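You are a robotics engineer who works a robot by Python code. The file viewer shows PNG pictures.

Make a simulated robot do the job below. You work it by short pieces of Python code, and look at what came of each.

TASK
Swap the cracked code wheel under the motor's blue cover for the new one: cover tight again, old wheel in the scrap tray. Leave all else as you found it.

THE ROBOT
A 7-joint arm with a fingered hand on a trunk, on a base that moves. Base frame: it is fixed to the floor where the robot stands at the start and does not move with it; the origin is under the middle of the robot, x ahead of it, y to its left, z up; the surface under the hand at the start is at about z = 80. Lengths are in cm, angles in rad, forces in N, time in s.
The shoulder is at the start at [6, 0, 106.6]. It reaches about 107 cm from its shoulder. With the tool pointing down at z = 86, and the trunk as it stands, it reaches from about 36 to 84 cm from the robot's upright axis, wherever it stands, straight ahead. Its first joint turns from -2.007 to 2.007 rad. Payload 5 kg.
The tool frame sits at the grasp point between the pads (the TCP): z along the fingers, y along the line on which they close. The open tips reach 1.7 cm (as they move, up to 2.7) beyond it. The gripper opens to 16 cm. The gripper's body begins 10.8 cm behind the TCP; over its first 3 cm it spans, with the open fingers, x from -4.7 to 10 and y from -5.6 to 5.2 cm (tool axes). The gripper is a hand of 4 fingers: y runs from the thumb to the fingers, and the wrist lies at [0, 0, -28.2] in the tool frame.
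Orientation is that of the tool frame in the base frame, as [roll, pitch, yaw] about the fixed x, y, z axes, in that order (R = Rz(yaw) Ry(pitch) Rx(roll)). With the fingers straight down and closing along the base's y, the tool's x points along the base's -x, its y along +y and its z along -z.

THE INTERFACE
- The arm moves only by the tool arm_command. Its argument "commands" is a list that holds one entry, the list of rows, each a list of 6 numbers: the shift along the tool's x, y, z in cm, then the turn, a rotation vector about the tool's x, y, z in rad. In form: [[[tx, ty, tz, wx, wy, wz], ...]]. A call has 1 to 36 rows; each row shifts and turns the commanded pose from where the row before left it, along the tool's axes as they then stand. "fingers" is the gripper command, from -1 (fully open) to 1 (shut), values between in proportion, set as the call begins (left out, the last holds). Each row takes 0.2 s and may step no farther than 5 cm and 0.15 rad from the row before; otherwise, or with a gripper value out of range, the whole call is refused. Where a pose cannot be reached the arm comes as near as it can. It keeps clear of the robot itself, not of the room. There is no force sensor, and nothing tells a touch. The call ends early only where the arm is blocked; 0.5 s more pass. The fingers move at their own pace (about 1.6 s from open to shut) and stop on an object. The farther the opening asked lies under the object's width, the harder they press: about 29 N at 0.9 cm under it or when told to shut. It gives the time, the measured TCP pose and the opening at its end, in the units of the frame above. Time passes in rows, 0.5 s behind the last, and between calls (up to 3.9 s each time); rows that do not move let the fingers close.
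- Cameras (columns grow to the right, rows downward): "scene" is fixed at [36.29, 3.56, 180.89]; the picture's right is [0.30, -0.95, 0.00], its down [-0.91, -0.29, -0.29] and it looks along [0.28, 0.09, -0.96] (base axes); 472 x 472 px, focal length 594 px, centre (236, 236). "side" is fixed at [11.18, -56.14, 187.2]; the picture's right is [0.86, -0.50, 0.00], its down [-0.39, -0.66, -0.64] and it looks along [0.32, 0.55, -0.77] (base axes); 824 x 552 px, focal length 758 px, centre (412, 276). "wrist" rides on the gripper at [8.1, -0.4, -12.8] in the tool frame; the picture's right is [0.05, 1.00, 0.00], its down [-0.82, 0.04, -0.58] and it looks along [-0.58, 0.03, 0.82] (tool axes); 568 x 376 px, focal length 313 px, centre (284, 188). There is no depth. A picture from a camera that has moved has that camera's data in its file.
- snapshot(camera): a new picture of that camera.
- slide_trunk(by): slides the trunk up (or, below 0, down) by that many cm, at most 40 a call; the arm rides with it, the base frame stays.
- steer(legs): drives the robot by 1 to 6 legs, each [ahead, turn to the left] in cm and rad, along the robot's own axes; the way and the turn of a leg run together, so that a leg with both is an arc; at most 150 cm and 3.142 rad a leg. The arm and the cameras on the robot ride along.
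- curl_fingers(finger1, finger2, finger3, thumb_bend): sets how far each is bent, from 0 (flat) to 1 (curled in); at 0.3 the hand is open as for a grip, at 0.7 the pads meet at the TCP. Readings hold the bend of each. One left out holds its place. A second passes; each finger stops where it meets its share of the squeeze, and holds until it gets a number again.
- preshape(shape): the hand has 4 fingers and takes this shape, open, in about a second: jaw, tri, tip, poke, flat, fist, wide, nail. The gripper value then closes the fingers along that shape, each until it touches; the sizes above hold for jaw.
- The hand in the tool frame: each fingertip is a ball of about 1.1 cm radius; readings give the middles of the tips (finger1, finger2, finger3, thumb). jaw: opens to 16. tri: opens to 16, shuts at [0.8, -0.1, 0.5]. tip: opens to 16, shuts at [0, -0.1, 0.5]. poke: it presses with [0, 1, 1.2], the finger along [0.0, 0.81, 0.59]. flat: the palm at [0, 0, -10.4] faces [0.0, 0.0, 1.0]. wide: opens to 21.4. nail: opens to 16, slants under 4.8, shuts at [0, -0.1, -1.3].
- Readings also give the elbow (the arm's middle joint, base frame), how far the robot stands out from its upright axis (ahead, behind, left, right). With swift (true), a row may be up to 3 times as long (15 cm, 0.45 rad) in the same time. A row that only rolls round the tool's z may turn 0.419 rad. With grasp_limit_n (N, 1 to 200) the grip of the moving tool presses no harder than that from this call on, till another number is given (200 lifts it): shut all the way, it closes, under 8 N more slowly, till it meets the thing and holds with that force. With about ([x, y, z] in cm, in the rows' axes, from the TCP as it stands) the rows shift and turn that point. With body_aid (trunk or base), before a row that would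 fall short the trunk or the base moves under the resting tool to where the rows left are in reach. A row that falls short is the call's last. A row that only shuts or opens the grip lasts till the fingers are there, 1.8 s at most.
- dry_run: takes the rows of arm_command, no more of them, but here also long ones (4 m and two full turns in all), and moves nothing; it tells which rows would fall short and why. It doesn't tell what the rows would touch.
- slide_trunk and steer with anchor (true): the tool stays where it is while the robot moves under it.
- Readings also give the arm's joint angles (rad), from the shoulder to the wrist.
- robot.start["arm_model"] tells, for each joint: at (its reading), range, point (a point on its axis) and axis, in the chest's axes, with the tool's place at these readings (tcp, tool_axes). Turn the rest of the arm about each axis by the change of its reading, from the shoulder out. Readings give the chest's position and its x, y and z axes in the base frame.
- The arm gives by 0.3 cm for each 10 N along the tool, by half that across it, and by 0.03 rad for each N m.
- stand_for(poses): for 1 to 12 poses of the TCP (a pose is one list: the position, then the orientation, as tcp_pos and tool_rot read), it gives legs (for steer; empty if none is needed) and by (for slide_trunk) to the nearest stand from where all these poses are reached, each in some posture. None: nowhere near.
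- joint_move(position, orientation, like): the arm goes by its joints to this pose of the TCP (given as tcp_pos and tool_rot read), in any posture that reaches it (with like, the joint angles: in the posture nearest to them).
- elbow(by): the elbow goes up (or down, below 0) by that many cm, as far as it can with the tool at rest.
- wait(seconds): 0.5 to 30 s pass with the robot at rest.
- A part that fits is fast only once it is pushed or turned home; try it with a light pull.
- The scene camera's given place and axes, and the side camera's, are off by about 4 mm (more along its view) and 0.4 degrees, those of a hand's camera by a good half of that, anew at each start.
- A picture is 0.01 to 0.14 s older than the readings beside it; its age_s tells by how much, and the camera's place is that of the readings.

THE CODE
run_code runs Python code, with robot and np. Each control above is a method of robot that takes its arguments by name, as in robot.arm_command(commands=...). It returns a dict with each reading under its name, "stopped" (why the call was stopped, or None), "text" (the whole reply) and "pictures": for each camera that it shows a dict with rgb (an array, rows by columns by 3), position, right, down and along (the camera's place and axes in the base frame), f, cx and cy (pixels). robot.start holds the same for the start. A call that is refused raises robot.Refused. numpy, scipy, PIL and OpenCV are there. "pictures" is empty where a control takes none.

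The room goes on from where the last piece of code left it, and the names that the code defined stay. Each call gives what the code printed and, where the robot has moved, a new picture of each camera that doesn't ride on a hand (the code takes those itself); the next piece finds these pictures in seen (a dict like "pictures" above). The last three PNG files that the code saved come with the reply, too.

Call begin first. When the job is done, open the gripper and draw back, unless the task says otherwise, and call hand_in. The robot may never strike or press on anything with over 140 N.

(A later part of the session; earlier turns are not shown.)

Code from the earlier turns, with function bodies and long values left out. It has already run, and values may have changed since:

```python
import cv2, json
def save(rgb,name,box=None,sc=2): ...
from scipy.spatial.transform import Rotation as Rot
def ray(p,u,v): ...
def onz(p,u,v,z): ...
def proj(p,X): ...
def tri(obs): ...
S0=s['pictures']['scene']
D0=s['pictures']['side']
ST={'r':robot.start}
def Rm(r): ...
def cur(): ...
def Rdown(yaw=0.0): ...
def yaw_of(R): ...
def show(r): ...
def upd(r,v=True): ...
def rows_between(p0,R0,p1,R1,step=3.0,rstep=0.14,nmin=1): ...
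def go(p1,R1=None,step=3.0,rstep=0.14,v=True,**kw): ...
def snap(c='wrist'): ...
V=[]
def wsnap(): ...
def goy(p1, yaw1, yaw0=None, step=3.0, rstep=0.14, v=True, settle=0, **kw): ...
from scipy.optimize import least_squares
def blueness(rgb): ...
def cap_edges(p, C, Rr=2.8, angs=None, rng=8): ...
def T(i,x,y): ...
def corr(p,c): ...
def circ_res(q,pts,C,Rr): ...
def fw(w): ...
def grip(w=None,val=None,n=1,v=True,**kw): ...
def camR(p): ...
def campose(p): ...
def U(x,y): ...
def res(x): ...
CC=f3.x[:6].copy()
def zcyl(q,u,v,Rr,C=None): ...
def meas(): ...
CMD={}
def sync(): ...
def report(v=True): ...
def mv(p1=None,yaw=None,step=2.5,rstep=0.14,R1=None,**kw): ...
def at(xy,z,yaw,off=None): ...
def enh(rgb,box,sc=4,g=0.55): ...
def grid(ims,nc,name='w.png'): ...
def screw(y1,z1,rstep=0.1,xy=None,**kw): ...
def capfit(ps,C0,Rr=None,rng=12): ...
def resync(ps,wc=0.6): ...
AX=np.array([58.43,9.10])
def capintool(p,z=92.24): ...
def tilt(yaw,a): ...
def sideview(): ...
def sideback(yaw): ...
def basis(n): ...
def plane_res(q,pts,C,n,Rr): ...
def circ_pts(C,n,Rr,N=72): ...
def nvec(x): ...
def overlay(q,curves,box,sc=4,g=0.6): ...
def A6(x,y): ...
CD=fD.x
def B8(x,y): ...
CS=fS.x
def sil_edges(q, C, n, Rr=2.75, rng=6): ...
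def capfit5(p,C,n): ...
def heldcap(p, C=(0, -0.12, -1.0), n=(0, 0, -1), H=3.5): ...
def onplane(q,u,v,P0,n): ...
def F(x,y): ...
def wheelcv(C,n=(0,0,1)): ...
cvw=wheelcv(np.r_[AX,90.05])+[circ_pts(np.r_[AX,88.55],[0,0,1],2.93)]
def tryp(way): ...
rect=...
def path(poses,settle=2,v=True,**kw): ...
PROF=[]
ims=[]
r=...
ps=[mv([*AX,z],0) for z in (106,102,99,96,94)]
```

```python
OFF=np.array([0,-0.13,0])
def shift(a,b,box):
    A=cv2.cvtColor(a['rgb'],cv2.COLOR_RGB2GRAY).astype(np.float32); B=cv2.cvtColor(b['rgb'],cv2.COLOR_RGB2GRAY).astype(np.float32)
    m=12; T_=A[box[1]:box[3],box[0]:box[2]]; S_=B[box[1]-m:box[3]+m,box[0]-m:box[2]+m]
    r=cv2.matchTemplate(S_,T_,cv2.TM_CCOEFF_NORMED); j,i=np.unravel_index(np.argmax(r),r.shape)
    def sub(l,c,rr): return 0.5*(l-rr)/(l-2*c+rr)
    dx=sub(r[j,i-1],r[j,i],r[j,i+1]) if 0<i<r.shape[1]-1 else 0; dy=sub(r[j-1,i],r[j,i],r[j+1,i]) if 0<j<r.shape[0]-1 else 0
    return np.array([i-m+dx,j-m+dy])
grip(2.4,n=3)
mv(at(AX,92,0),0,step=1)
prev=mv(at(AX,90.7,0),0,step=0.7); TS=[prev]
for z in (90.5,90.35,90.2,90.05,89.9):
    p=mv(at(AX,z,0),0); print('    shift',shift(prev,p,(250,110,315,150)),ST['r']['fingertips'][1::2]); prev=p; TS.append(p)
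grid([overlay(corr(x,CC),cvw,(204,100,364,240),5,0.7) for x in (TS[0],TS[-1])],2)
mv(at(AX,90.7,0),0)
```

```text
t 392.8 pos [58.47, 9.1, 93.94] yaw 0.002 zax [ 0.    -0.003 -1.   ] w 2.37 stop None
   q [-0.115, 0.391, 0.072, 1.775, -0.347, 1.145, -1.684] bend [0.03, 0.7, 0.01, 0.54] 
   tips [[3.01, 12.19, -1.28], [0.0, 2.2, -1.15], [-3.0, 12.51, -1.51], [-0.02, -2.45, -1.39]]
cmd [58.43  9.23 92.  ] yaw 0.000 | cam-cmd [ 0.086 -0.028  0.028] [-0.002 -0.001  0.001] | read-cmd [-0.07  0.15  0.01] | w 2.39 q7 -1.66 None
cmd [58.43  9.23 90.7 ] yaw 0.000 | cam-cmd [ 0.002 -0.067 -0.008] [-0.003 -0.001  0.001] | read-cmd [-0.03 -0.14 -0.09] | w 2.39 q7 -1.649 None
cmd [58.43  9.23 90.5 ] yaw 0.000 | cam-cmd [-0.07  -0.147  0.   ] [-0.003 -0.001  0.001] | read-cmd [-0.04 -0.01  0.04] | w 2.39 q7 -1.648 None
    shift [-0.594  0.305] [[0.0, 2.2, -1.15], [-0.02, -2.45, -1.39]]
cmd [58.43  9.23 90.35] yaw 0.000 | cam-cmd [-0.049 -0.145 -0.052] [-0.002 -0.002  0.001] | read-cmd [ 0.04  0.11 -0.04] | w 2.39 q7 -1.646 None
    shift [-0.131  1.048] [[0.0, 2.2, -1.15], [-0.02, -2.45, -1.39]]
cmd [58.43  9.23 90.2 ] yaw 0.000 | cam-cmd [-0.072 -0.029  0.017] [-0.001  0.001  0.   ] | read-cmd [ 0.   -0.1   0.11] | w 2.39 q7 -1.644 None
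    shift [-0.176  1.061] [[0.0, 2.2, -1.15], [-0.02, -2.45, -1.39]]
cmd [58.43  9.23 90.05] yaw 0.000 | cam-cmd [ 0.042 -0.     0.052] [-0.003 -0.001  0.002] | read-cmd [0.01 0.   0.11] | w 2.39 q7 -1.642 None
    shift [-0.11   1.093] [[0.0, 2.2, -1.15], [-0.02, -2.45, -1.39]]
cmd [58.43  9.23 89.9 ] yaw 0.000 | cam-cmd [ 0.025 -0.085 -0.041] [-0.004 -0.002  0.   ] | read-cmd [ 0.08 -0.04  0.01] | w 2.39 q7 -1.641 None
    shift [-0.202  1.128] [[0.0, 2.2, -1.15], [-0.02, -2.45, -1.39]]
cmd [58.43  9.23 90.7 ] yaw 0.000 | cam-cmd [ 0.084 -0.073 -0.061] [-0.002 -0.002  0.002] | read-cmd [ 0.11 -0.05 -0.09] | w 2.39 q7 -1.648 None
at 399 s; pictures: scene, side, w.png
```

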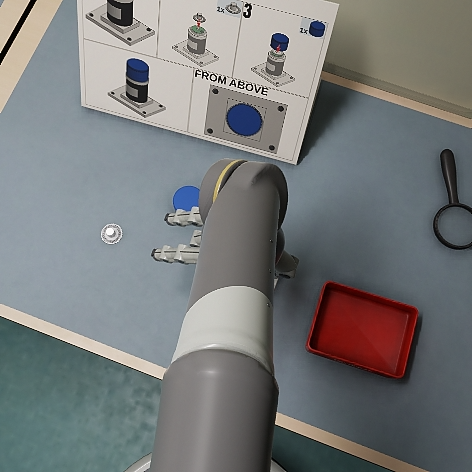

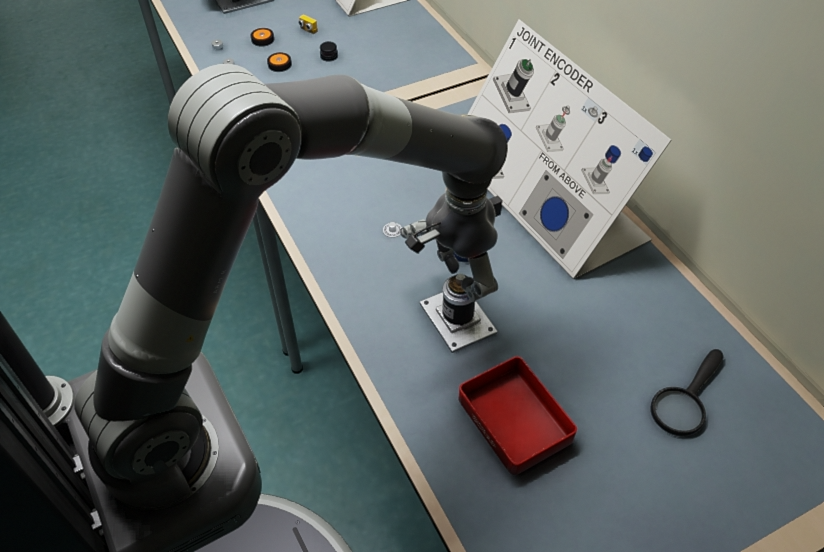

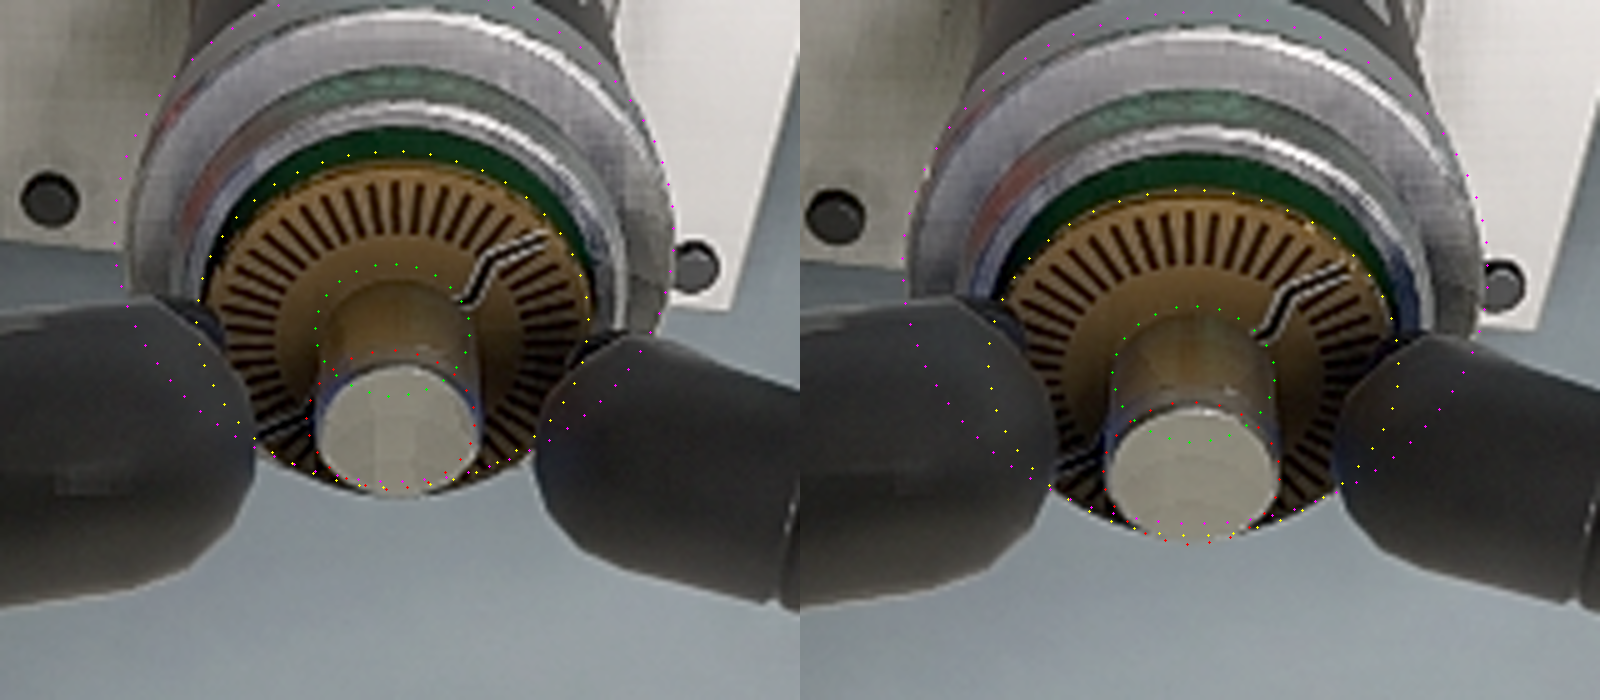

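```python
prev=mv(at(AX,90.05,0),0,step=0.7); TS=[prev]
for z in (89.9,89.75,89.6,89.45,89.3):
    p=mv(at(AX,z,0),0); sh=shift(prev,p,(250,110,315,150)); print('    shift',sh,ST['r']['fingertips'][1::2]); prev=p; TS.append(p)
    if sh[1]<0.45 and z<89.8: break
grid([overlay(corr(x,CC),cvw,(204,100,364,240),5,0.7) for x in (TS[0],TS[-1])],2)
mv(at(AX,90.7,0),0)
```

```text
cmd [58.43  9.23 90.05] yaw 0.000 | cam-cmd [-0.017 -0.052  0.072] [-0.002 -0.001  0.   ] | read-cmd [ 0.04  0.09 -0.05] | w 2.39 q7 -1.642 None
cmd [58.43  9.23 89.9 ] yaw 0.000 | cam-cmd [ 0.005 -0.093  0.063] [-0.003 -0.001  0.001] | read-cmd [-0.13  0.01 -0.06] | w 2.39 q7 -1.641 None
    shift [2.033 1.843] [[0.0, 2.2, -1.15], [-0.02, -2.45, -1.39]]
cmd [58.43  9.23 89.75] yaw 0.000 | cam-cmd [-0.016 -0.044  0.136] [-0.003 -0.001  0.001] | read-cmd [ 0.03 -0.01  0.11] | w 2.39 q7 -1.641 None
    shift [-1.23   0.933] [[0.0, 2.2, -1.15], [-0.02, -2.45, -1.39]]
cmd [58.43  9.23 89.6 ] yaw 0.000 | cam-cmd [-0.007 -0.066  0.262] [-0.003 -0.001  0.001] | read-cmd [ 0.03 -0.03  0.23] | w 2.47 q7 -1.641 None
    shift [0.14  0.149] [[0.0, 2.2, -1.15], [-0.02, -2.45, -1.39]]
cmd [58.43  9.23 90.7 ] yaw 0.000 | cam-cmd [ 0.014 -0.011  0.013] [-0.002 -0.001  0.001] | read-cmd [ 0.07 -0.06 -0.05] | w 2.41 q7 -1.648 None
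at 404 s; pictures: scene, side, w.png
```

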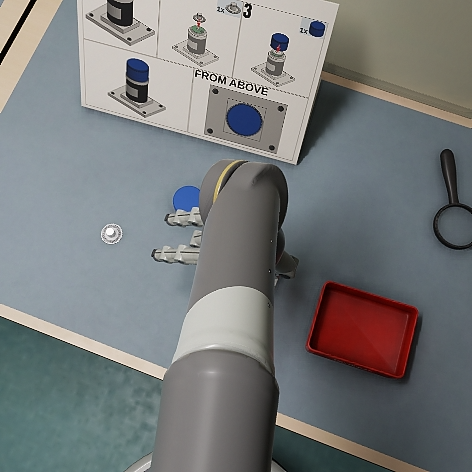

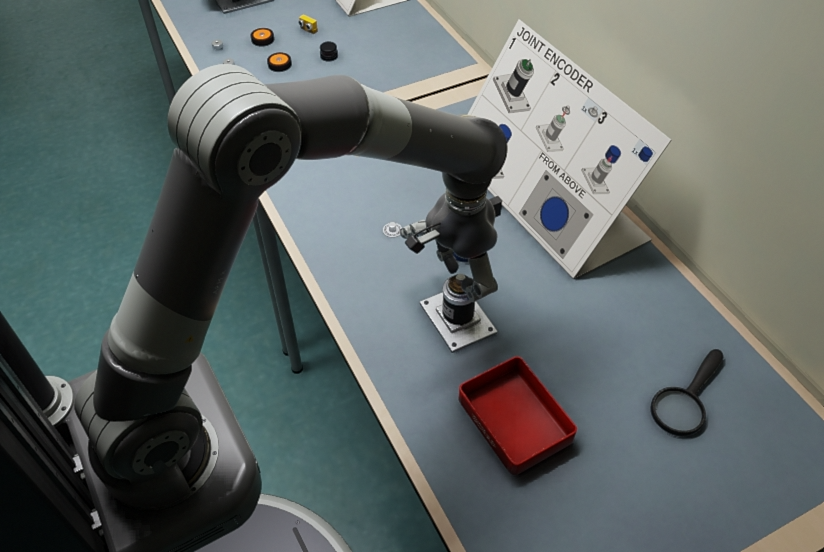

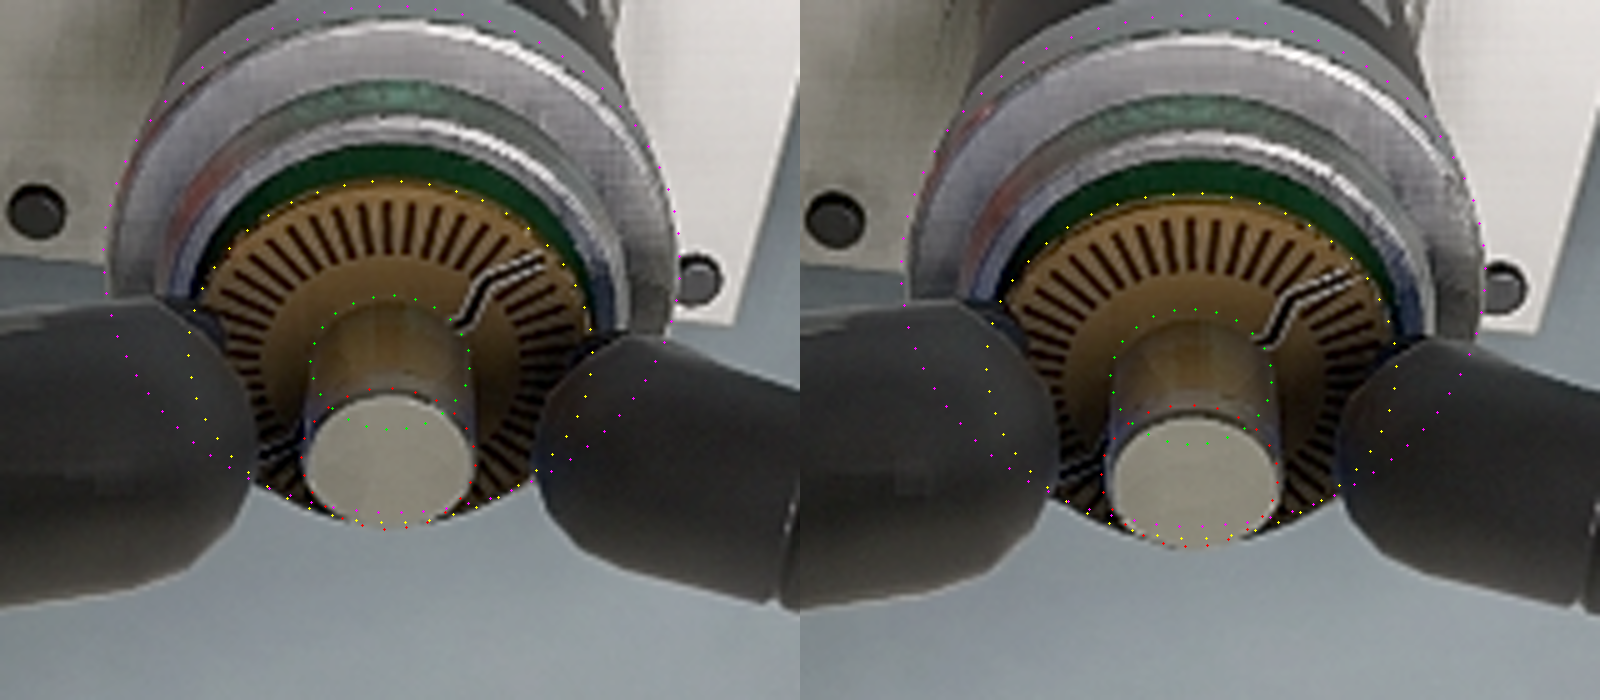

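```python
def rest(t=0.5,v=False):
    upd(robot.wait(seconds=t),False); return report(v)
grip(4.5,n=3)
mv(at(AX,89.9,0),0,step=0.5,v=False); prev=rest()
for z in (89.7,89.55,89.42):
    mv(at(AX,z,0),0,v=False); p=rest(v=True); print('    shift',shift(prev,p,(250,110,315,150))); prev=p
a=p
grip(3.4,n=3,grasp_limit_n=12); b=rest(v=True)
grid([overlay(corr(x,CC),cvw,(194,100,374,250),5,0.6) for x in (a,b)],2)
```

```text
t 404.8 pos [58.47, 9.17, 90.67] yaw 0.002 zax [ 0.    -0.003 -1.   ] w 4.66 stop None
   q [-0.112, 0.436, 0.077, 1.803, -0.328, 1.056, -1.648] bend [0.01, 0.63, 0.01, 0.47] 
   tips [[2.99, 12.48, -1.49], [0.03, 3.36, -1.14], [-3.0, 12.51, -1.51], [0.1, -3.6, -1.37]]
cmd [58.43  9.23 89.7 ] yaw 0.000 | cam-cmd [-0.064 -0.016  0.075] [-0.003 -0.002  0.002] | read-cmd [ 0.07  0.12 -0.02] | w 4.66 q7 -1.637 None
    shift [0.059 1.842]
cmd [58.43  9.23 89.55] yaw 0.000 | cam-cmd [-0.062  0.058  0.006] [-0.002 -0.002  0.   ] | read-cmd [ 0.06 -0.01 -0.01] | w 4.66 q7 -1.635 None
    shift [-0.238  1.14 ]
cmd [58.43  9.23 89.42] yaw 0.000 | cam-cmd [0.055 0.033 0.015] [ 0.    -0.001  0.001] | read-cmd [-0.07  0.02  0.  ] | w 4.66 q7 -1.635 None
    shift [-0.047  0.961]
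t 411.3 pos [58.36, 9.25, 89.42] yaw 0.002 zax [ 0.    -0.003 -1.   ] w 3.39 stop None
   q [-0.112, 0.456, 0.077, 1.812, -0.321, 1.025, -1.635] bend [0.02, 0.66, 0.0, 0.51] 
   tips [[2.95, 12.29, -1.36], [-0.02, 2.79, -1.18], [-3.0, 12.51, -1.51], [-0.01, -2.99, -1.41]]
cmd [58.43  9.23 89.42] yaw 0.000 | cam-cmd [0.055 0.033 0.015] [ 0.    -0.001  0.001] | read-cmd [-0.07  0.02  0.  ] | w 3.39 q7 -1.635 None
at 412 s; pictures: scene, side, w.png
```

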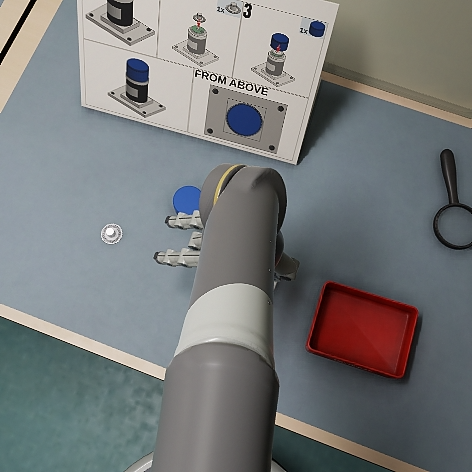

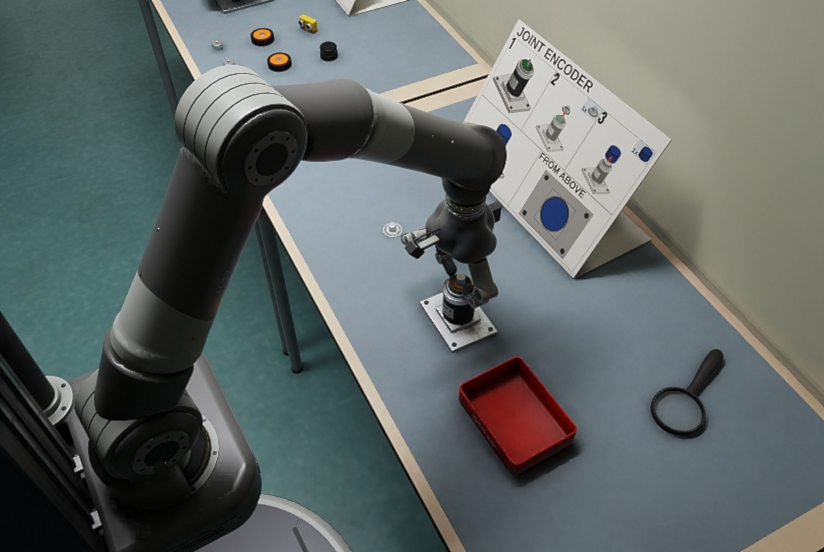

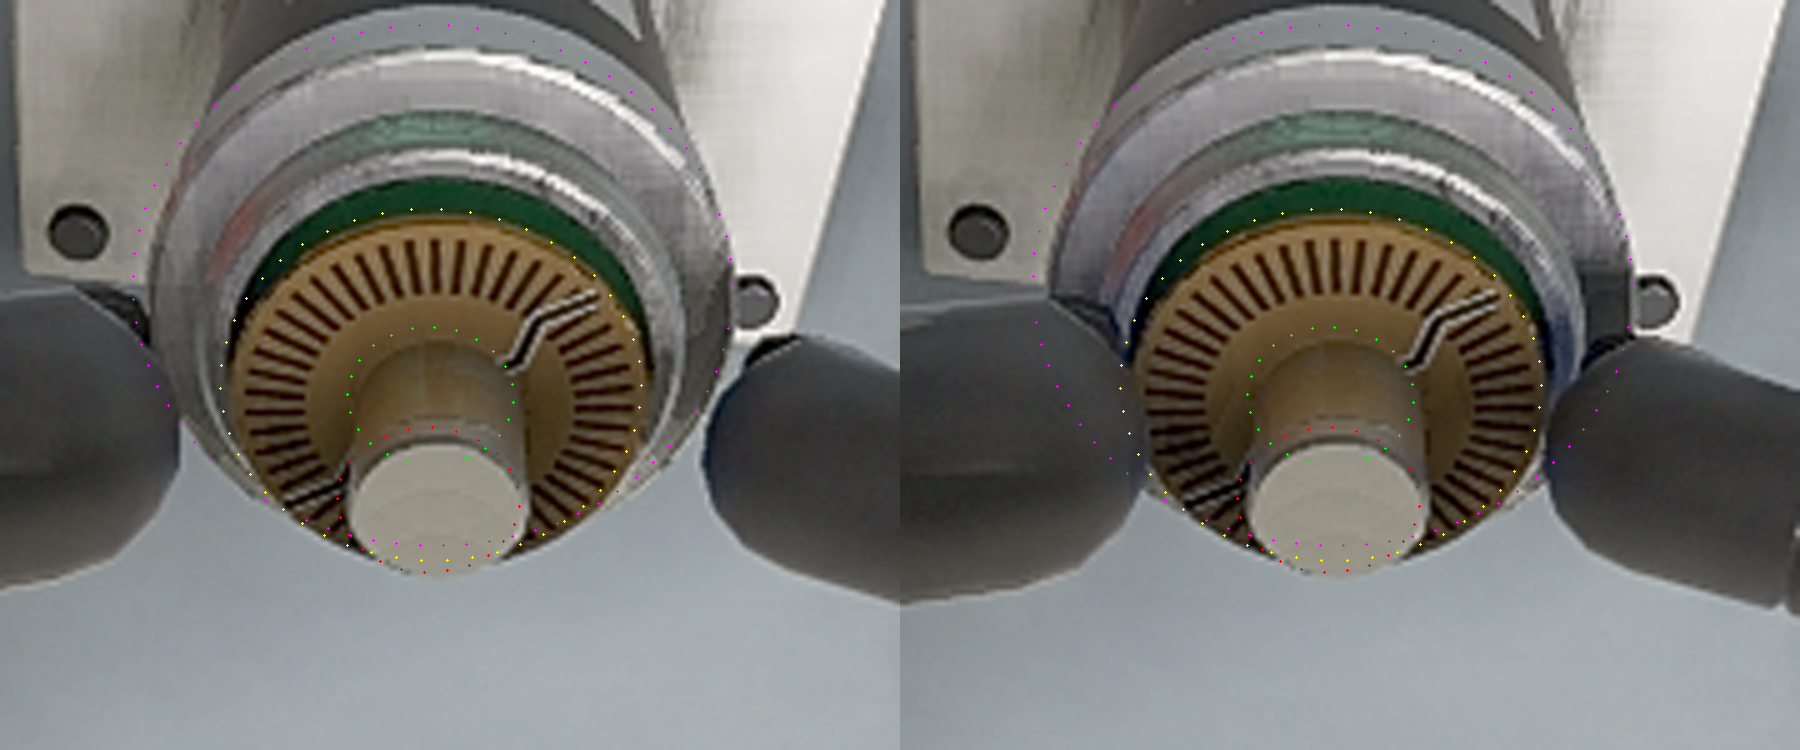

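```python
grip(val=1,n=5,grasp_limit_n=12); a=rest(v=True); print(shift(b,a,(250,110,315,150)))
mv(at(AX,89.62,0),0,v=False); c=rest(v=True); print(shift(a,c,(250,110,315,150)),ST['r']['fingertips'])
grid([overlay(corr(x,CC),cvw,(194,100,374,250),5,0.6) for x in (a,c)],2)
```

```text
t 413.7 pos [58.48, 9.2, 89.44] yaw 0.002 zax [ 0.001 -0.003 -1.   ] w 2.95 stop None
   q [-0.112, 0.454, 0.079, 1.812, -0.321, 1.026, -1.637] bend [0.1, 0.68, 0.13, 0.53] 
   tips [[3.06, 11.27, -0.45], [0.01, 2.5, -1.1], [-2.97, 11.24, -0.52], [-0.03, -2.81, -1.41]]
cmd [58.43  9.23 89.42] yaw 0.000 | cam-cmd [-0.05  -0.115  0.104] [-0.002 -0.     0.002] | read-cmd [ 0.05 -0.03  0.02] | w 2.95 q7 -1.637 None
[ 0.011 -0.833]
cmd [58.43  9.23 89.62] yaw 0.000 | cam-cmd [ 0.082 -0.055 -0.098] [-0.002 -0.001  0.002] | read-cmd [ 0.1   0.09 -0.02] | w 2.84 q7 -1.637 None
[-0.906 -0.729] [[3.06, 11.27, -0.45], [0.0, 2.41, -1.2], [-2.99, 11.23, -0.47], [0.08, -2.68, -1.43]]
at 415 s; pictures: scene, side, w.png
```

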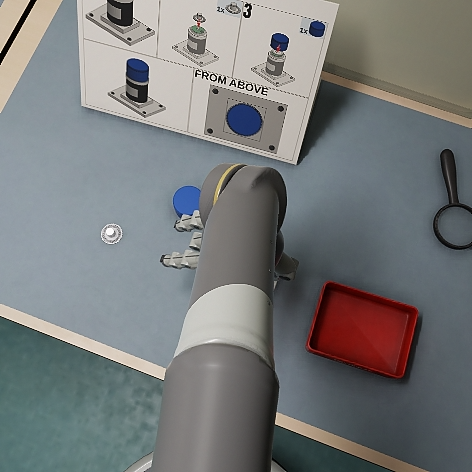

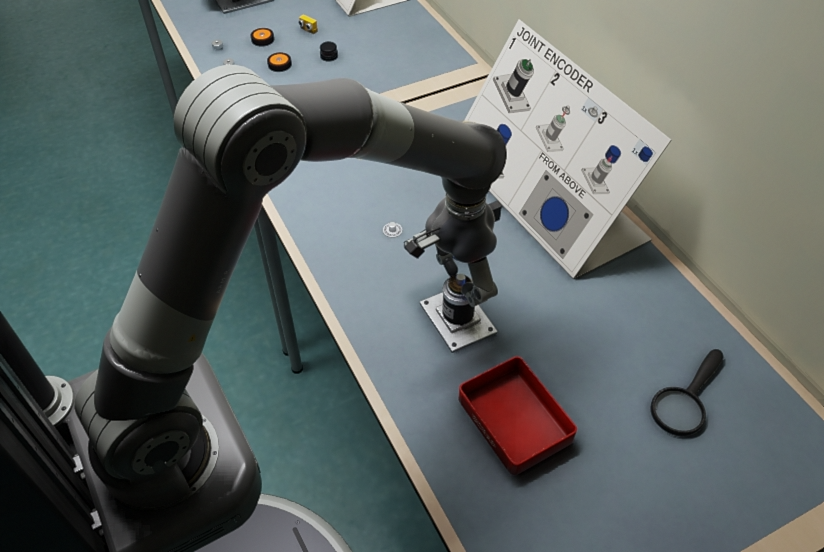

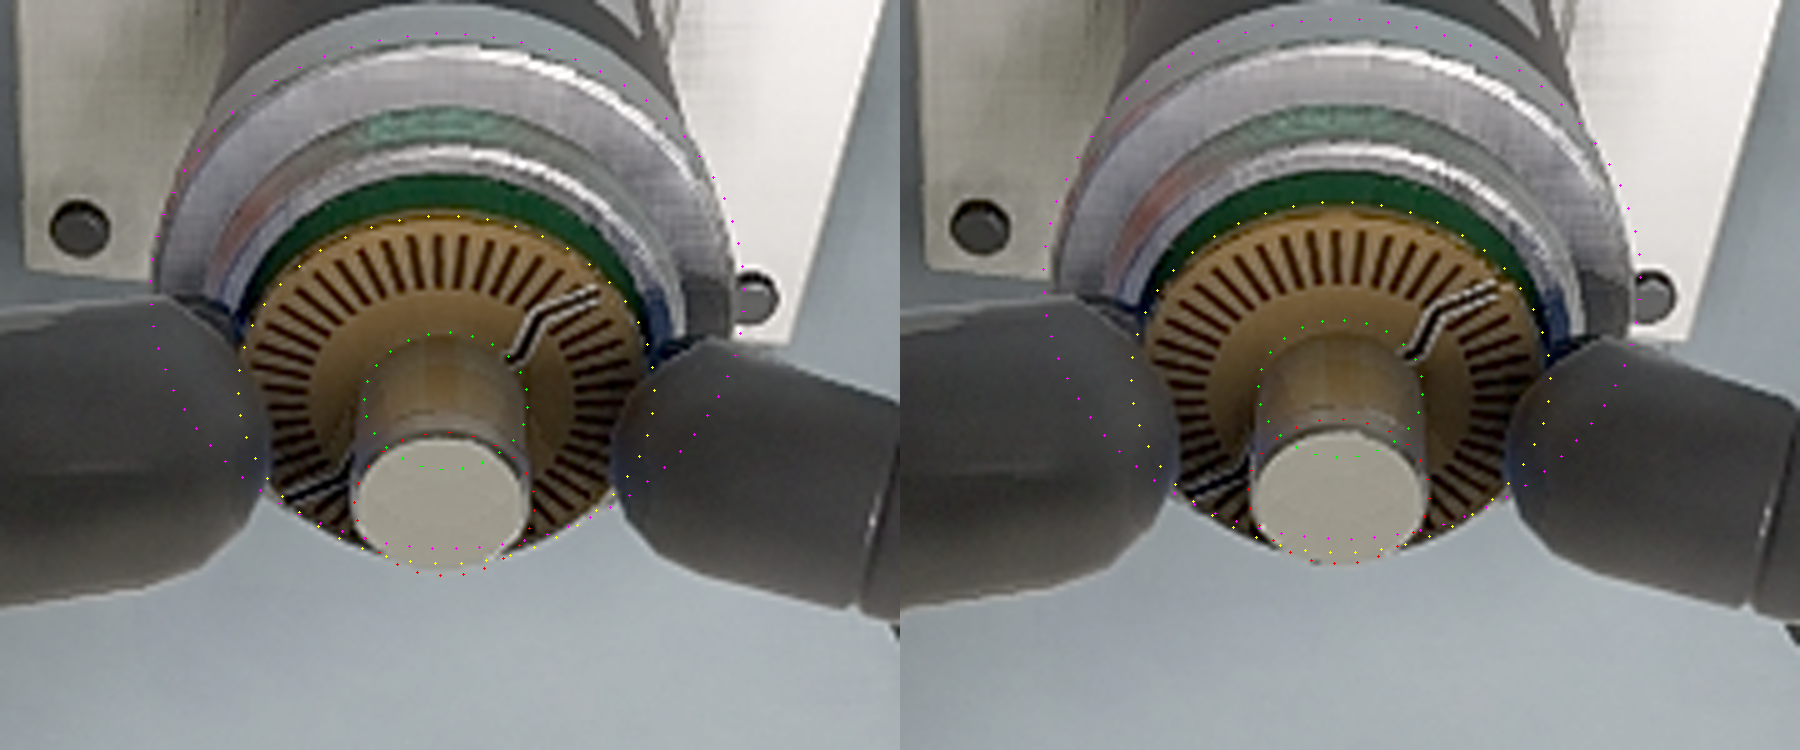

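```python
ims=[];prev=c
for z in (89.77,89.92,90.07):
    mv(at(AX,z,0),0,v=False); p=rest(v=True); print('    motor',shift(prev,p,(250,105,315,135)),'wheel',shift(prev,p,(262,144,318,176)),ST['r']['fingertips'][1::2]); prev=p; ims.append(p)
    if ST['r']['gripper_width']<2.2: break
grid([enh(x['rgb'],(204,100,364,250),4,0.6) for x in ims],3)
```

```text
cmd [58.43  9.23 89.77] yaw 0.000 | cam-cmd [-0.042 -0.119 -0.111] [0.001 0.001 0.004] | read-cmd [ 0.11  0.08 -0.16] | w 2.78 q7 -1.641 None
    motor [ 0.374 -0.103] wheel [ 0.164 -0.024] [[0.0, 2.41, -1.2], [0.08, -2.68, -1.43]]
cmd [58.43  9.23 89.92] yaw 0.000 | cam-cmd [ 0.063 -0.094 -0.247] [ 0.    -0.001  0.001] | read-cmd [ 0.03 -0.01 -0.18] | w 2.58 q7 -1.641 None
    motor [-0.526 -0.939] wheel [-0.246 -1.097] [[0.01, 2.43, -1.09], [-0.01, -2.63, -1.28]]
cmd [58.43  9.23 90.07] yaw 0.000 | cam-cmd [-0.011 -0.023  0.034] [-0.002 -0.     0.001] | read-cmd [ 0.04 -0.12  0.04] | w 2.64 q7 -1.641 None
    motor [-0.102 -3.748] wheel [ 0.787 -0.044] [[0.01, 2.43, -1.09], [0.01, -2.73, -1.43]]
at 419 s; pictures: scene, side, w.png
```

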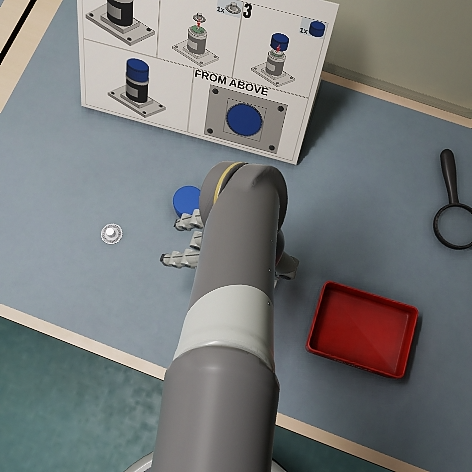

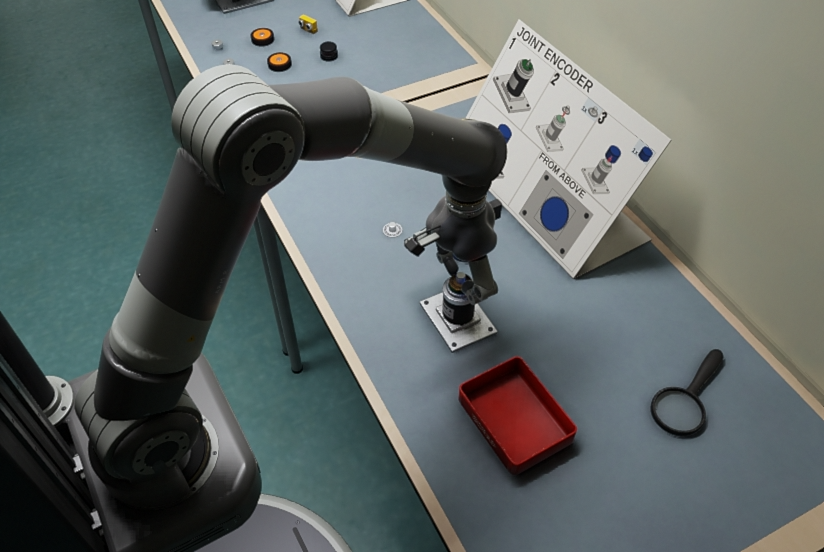

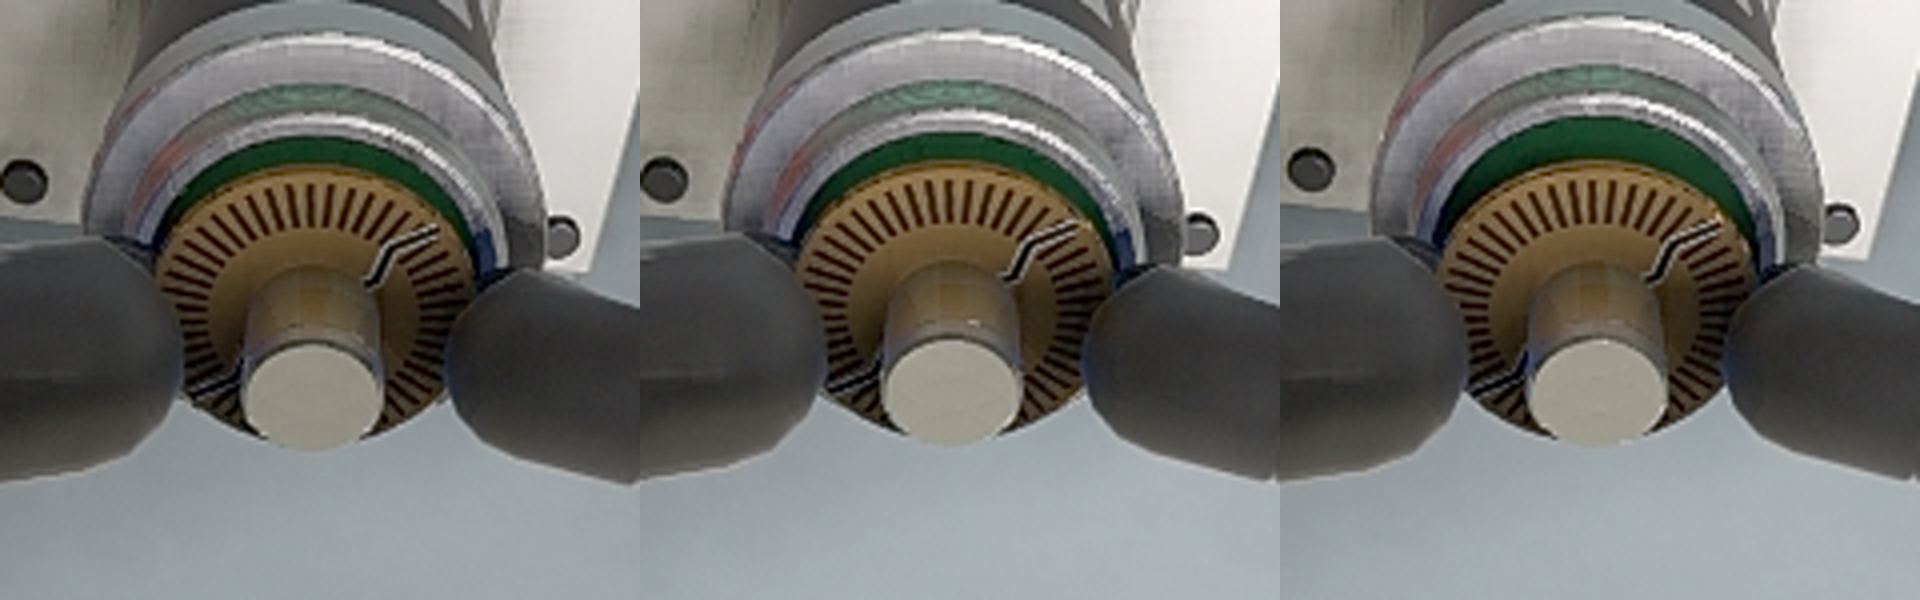

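```python
OLDH=prev
ims=[]
for z in (90.7,91.6,94):
    p=mv(at(AX,z,0),0,step=0.4); print('    wheel',shift(prev,p,(262,144,318,176)),ST['r']['fingertips'][1::2]); prev=p; ims.append(p)
grid([enh(x['rgb'],(204,70,364,250),4,0.6) for x in ims],3)
Sc=corr(S0,CS)
print([onz(Sc,u,v,83.5) for u,v in [(327,281),(420,309),(404,380),(306,349)]])
```

```text
cmd [58.43  9.23 90.7 ] yaw 0.000 | cam-cmd [-0.069 -0.007 -0.019] [-0.002 -0.001  0.001] | read-cmd [-0.04  0.08 -0.04] | w 2.66 q7 -1.648 None
    wheel [0.38 0.2 ] [[0.01, 2.43, -1.09], [-0.05, -2.62, -1.44]]
cmd [58.43  9.23 91.6 ] yaw 0.000 | cam-cmd [0.059 0.068 0.016] [-0.002 -0.002  0.003] | read-cmd [ 0.09  0.1  -0.16] | w 2.66 q7 -1.655 None
    wheel [0.112 0.052] [[0.01, 2.43, -1.09], [-0.05, -2.62, -1.44]]
cmd [58.43  9.23 94.  ] yaw 0.000 | cam-cmd [-0.103  0.064 -0.082] [-0.002 -0.001  0.001] | read-cmd [-0.06 -0.02 -0.14] | w 2.66 q7 -1.676 None
    wheel [-0.     0.004] [[0.01, 2.43, -1.09], [-0.05, -2.62, -1.44]]
[array([61.317, -4.886, 83.5  ]), array([ 61.324, -20.827,  83.5  ]), array([ 49.311, -20.817,  83.5  ]), array([49.367, -4.513, 83.5  ])]
at 423 s; pictures: scene, side, w.png
```

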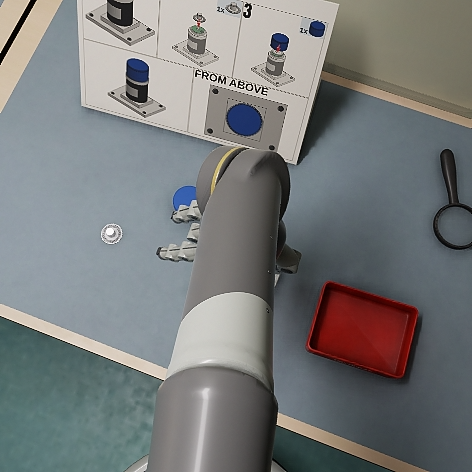

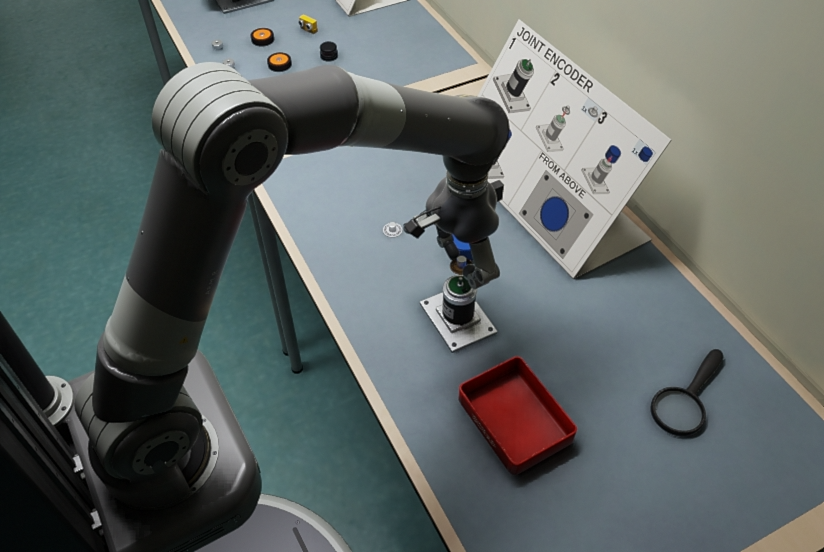

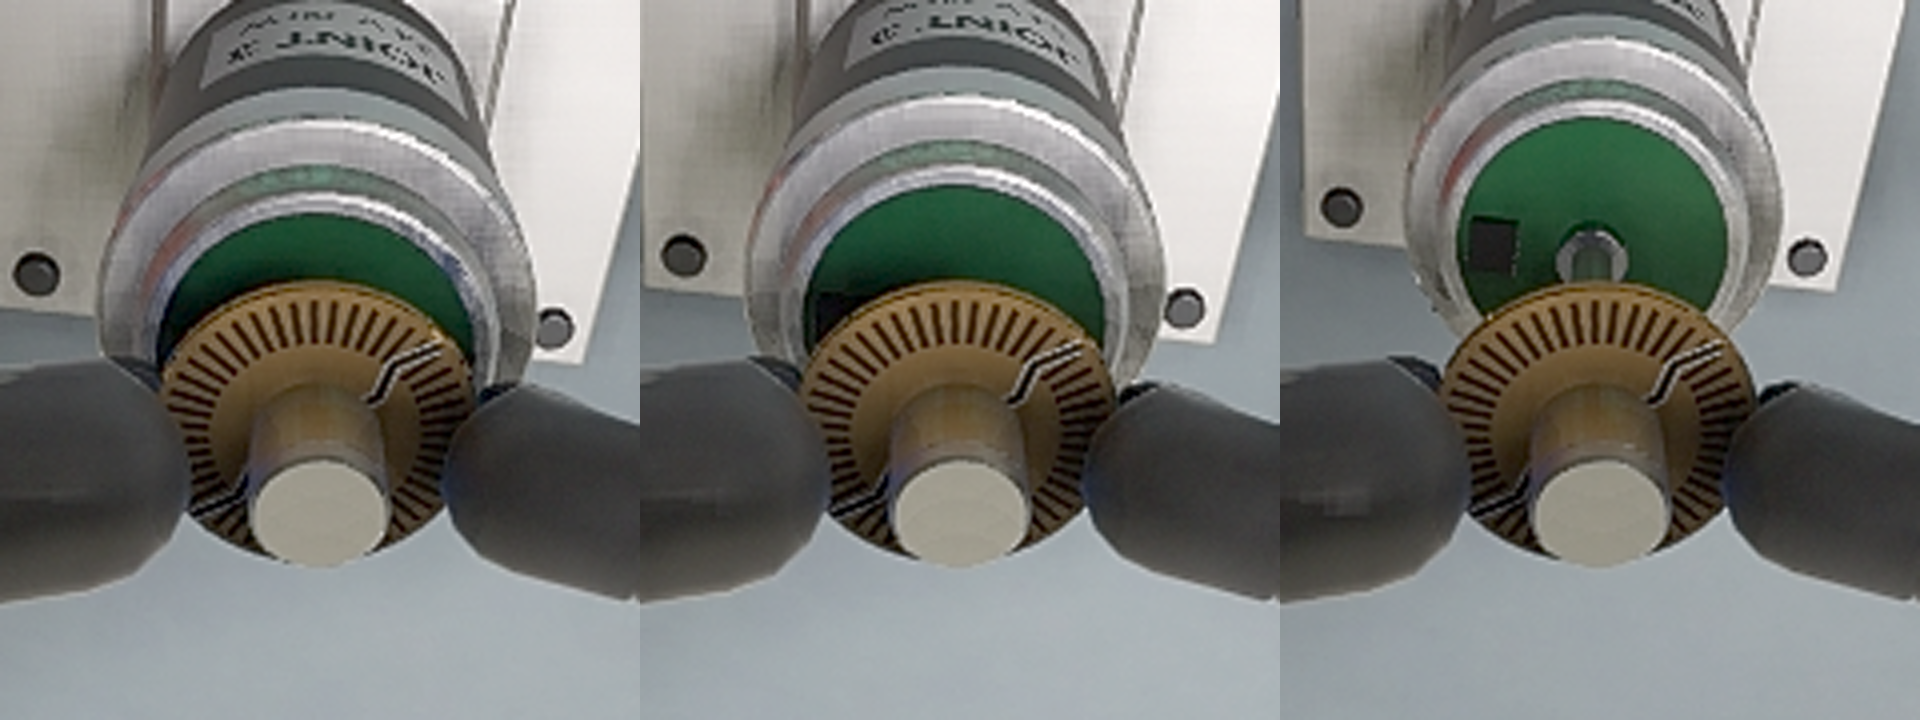

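```python
mv(at(AX,98,0),0,step=1,v=False)
t1=mv([49,-12.7,98],0,step=2)
t2=mv([55.3,-12.7,96],0,step=2); print(ST['r']['fingertips'])
grid([enh(x['rgb'],(84,0,484,260),2.4,0.7) for x in (t1,t2)],2)
```

```text
cmd [ 49.  -12.7  98. ] yaw 0.000 | cam-cmd [ 0.036 -0.135 -0.038] [-0.001 -0.002  0.002] | read-cmd [-0.08 -0.13 -0.13] | w 2.59 q7 -2.189 None
cmd [ 55.3 -12.7  96. ] yaw 0.000 | cam-cmd [-0.159 -0.14   0.002] [-0.002  0.001 -0.   ] | read-cmd [-0.05  0.09 -0.05] | w 2.56 q7 -2.155 None
[[3.06, 11.27, -0.45], [0.01, 2.43, -1.09], [-2.99, 11.23, -0.47], [0.0, -2.72, -1.42]]
at 429 s; pictures: scene, side, w.png
```

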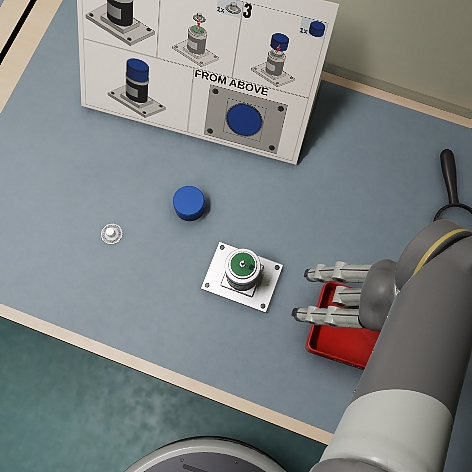

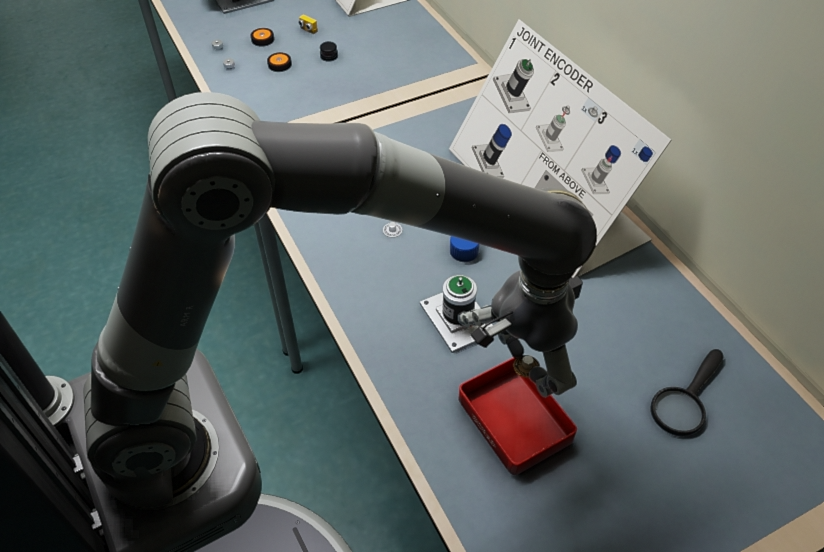

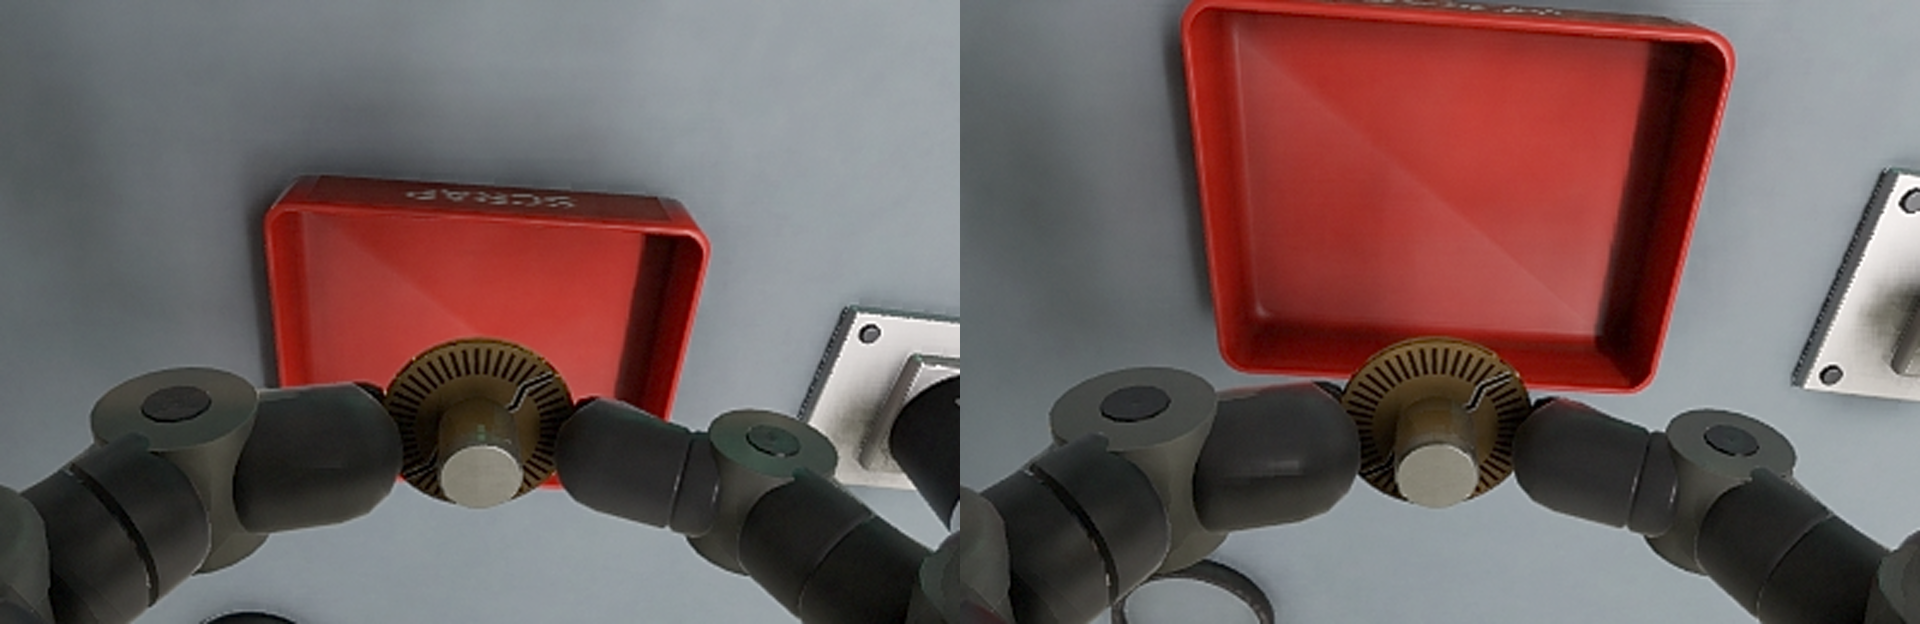

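```python
q1,q2=corr(t1,CC),corr(t2,CC)
def G1(x,y): return (84+x/2.4,y/2.4)
def G2(x,y): return (84+(x-960)/2.4,y/2.4)
print(tri([(q1,*G1(705,233)),(q2,*G2(1727,40))]))
print(tri([(q1,*G1(270,212)),(q2,*G2(1188,6))]))
print('floor corner',tri([(q1,*G1(643,236)),(q2,*G2(1648,45))]))
for z in (83.0,83.4):
    print(z,[onz(q2,*G2(*a),z)[:2].round(2) for a in [(1183,40),(1221,350),(1733,70),(1655,370),(1245,373),(1630,395)]])
    print('  inner',[onz(q2,*G2(*a),z)[:2].round(2) for a in [(1193,40),(1230,345),(1722,70),(1646,365)]])
print('floor',[onz(q2,*G2(*a),80.2)[:2].round(2) for a in [(1238,40),(1260,310),(1648,60),(1597,335)]])
# hand outline from the profile picture
sh,w,ft,pw_,sc=PROF[1]
q=corr(sc,CS); pm,Rq=campose(pw_); S=45
yy,zz=np.meshgrid(np.arange(-11,15,1/S),np.arange(-10,3,1/S))
uv=proj(q,pm+np.stack([np.zeros_like(yy),yy,zz],-1)@Rq.T)
im=cv2.remap(q['rgb'],(uv[...,0]-0.5).astype(np.float32),(uv[...,1]-0.5).astype(np.float32),cv2.INTER_CUBIC)
for y in range(-10,15,1): cv2.line(im,((y+11)*S,0),((y+11)*S,600),(255,0,0) if y%5==0 else (255,255,0),1)
for z in range(-10,3,1): cv2.line(im,(0,(z+10)*S),(1200,(z+10)*S),(255,0,0) if z%5==0 else (255,255,0),1)
grid([im],1)
```

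```text
(array([49.463, -5.144, 84.824]), [array([-0.8, -0.2]), array([1.1, 0.2])])
(array([ 49.358, -19.821,  85.533]), [array([-0.1,  0. ]), array([0.2, 0. ])])
floor corner (array([49.703, -7.27 , 84.783]), [array([-1. , -0.2]), array([1.4, 0.2])])
83.0 [array([ 50.48, -20.84]), array([ 60.86, -20.89]), array([50.41, -4.2 ]), array([60.8 , -4.33]), array([ 61.8 , -20.08]), array([61.96, -5.07])]
  inner [array([ 50.47, -20.54]), array([ 60.63, -20.53]), array([50.43, -4.53]), array([60.61, -4.72])]
83.4 [array([ 50.43, -20.72]), array([ 60.64, -20.77]), array([50.36, -4.34]), array([60.59, -4.47]), array([ 61.57, -19.97]), array([61.73, -5.19])]
  inner [array([ 50.42, -20.42]), array([ 60.42, -20.41]), array([50.38, -4.67]), array([60.4 , -4.85])]
floor [array([ 50.74, -19.85]), array([ 60.44, -19.95]), array([50.61, -6.14]), array([60.8, -6.1])]
at 429 s; pictures: w.png
```

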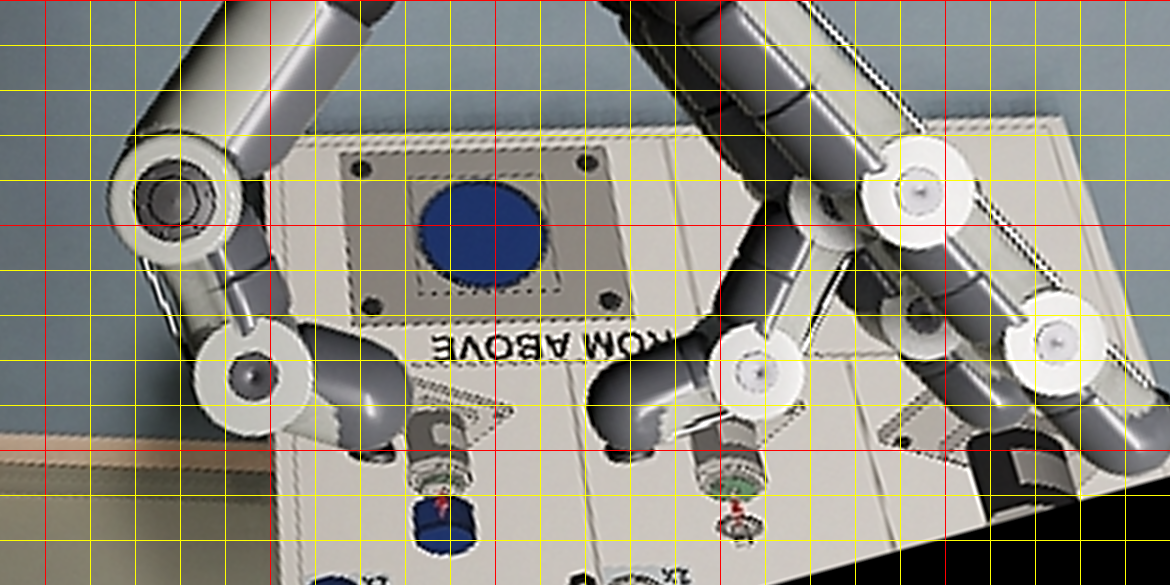

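```python
Dc=corr(D0,CD); q5=corr(V[5],CC)
def redmask(q):
    f=q['rgb'].astype(float); return ((f[...,0]-f[...,1])/(f.sum(-1)+30)>0.2).astype(np.uint8)
def boxpts(x):
    cx,cy,a,b,zr,th,rc,fl=x; out=[]
    for z,k in ((zr,0),(80.0,fl)):
        for sx,sy,a0 in ((1,1,0),(-1,1,np.pi/2),(-1,-1,np.pi),(1,-1,1.5*np.pi)):
            for t in np.linspace(0,np.pi/2,6):
                X=sx*(a-k-rc)+rc*np.cos(a0+t);Y=sy*(b-k-rc)+rc*np.sin(a0+t)
                out.append([cx+X*np.cos(th)-Y*np.sin(th),cy+X*np.sin(th)+Y*np.cos(th),z])
    return np.array(out)
views=[Dc,Sc,q5,corr(V[6],CC)]
hulls=[]
for q in views:
    n,l,st,ce=cv2.connectedComponentsWithStats(redmask(q)); k=1+np.argmax(st[1:,4]); yy_,xx_=np.nonzero(l==k); hulls.append(np.c_[xx_,yy_]+0.5)
dirs=np.array([[np.cos(t),np.sin(t)] for t in np.linspace(0,2*np.pi,24,endpoint=False)])
ft_=least_squares(lambda x:np.concatenate([(proj(q,boxpts(x))@dirs.T).max(0)-((h@dirs.T).max(0)+0.4) for q,h in zip(views,hulls)]),[55.5,-12.6,6.2,8.2,83.5,0,1,0.1],loss='soft_l1')
print(ft_.x,np.std(ft_.fun))
```

```text
[ 55.294 -12.535   6.034   8.044  83.77   -0.011   0.991   0.256] 1.4073198770393291
at 429 s; pictures: none, as the robot has not moved
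```

```python
TR=np.array([55.3,-12.45])
a=mv([*TR,85.5],0,step=2)
b=mv([*TR,82.6],0,step=1)
d=snap('side')
grid([enh(b['rgb'],(0,0,568,376),2,0.7)],1,'a.png')
save(d['rgb'],'b.png',(440,330,600,490),6)
```

```text
cmd [ 55.3  -12.45  85.5 ] yaw 0.000 | cam-cmd [-0.07  -0.1    0.043] [-0.003 -0.     0.001] | read-cmd [ 0.   -0.1  -0.04] | w 2.56 q7 -2.066 None
cmd [ 55.3  -12.45  82.6 ] yaw 0.000 | cam-cmd [-0.054  0.    -0.152] [-0.003 -0.001  0.003] | read-cmd [ 0.03 -0.13 -0.12] | w 2.56 q7 -2.046 None
at 432 s; pictures: scene, side, a.png, b.png
```

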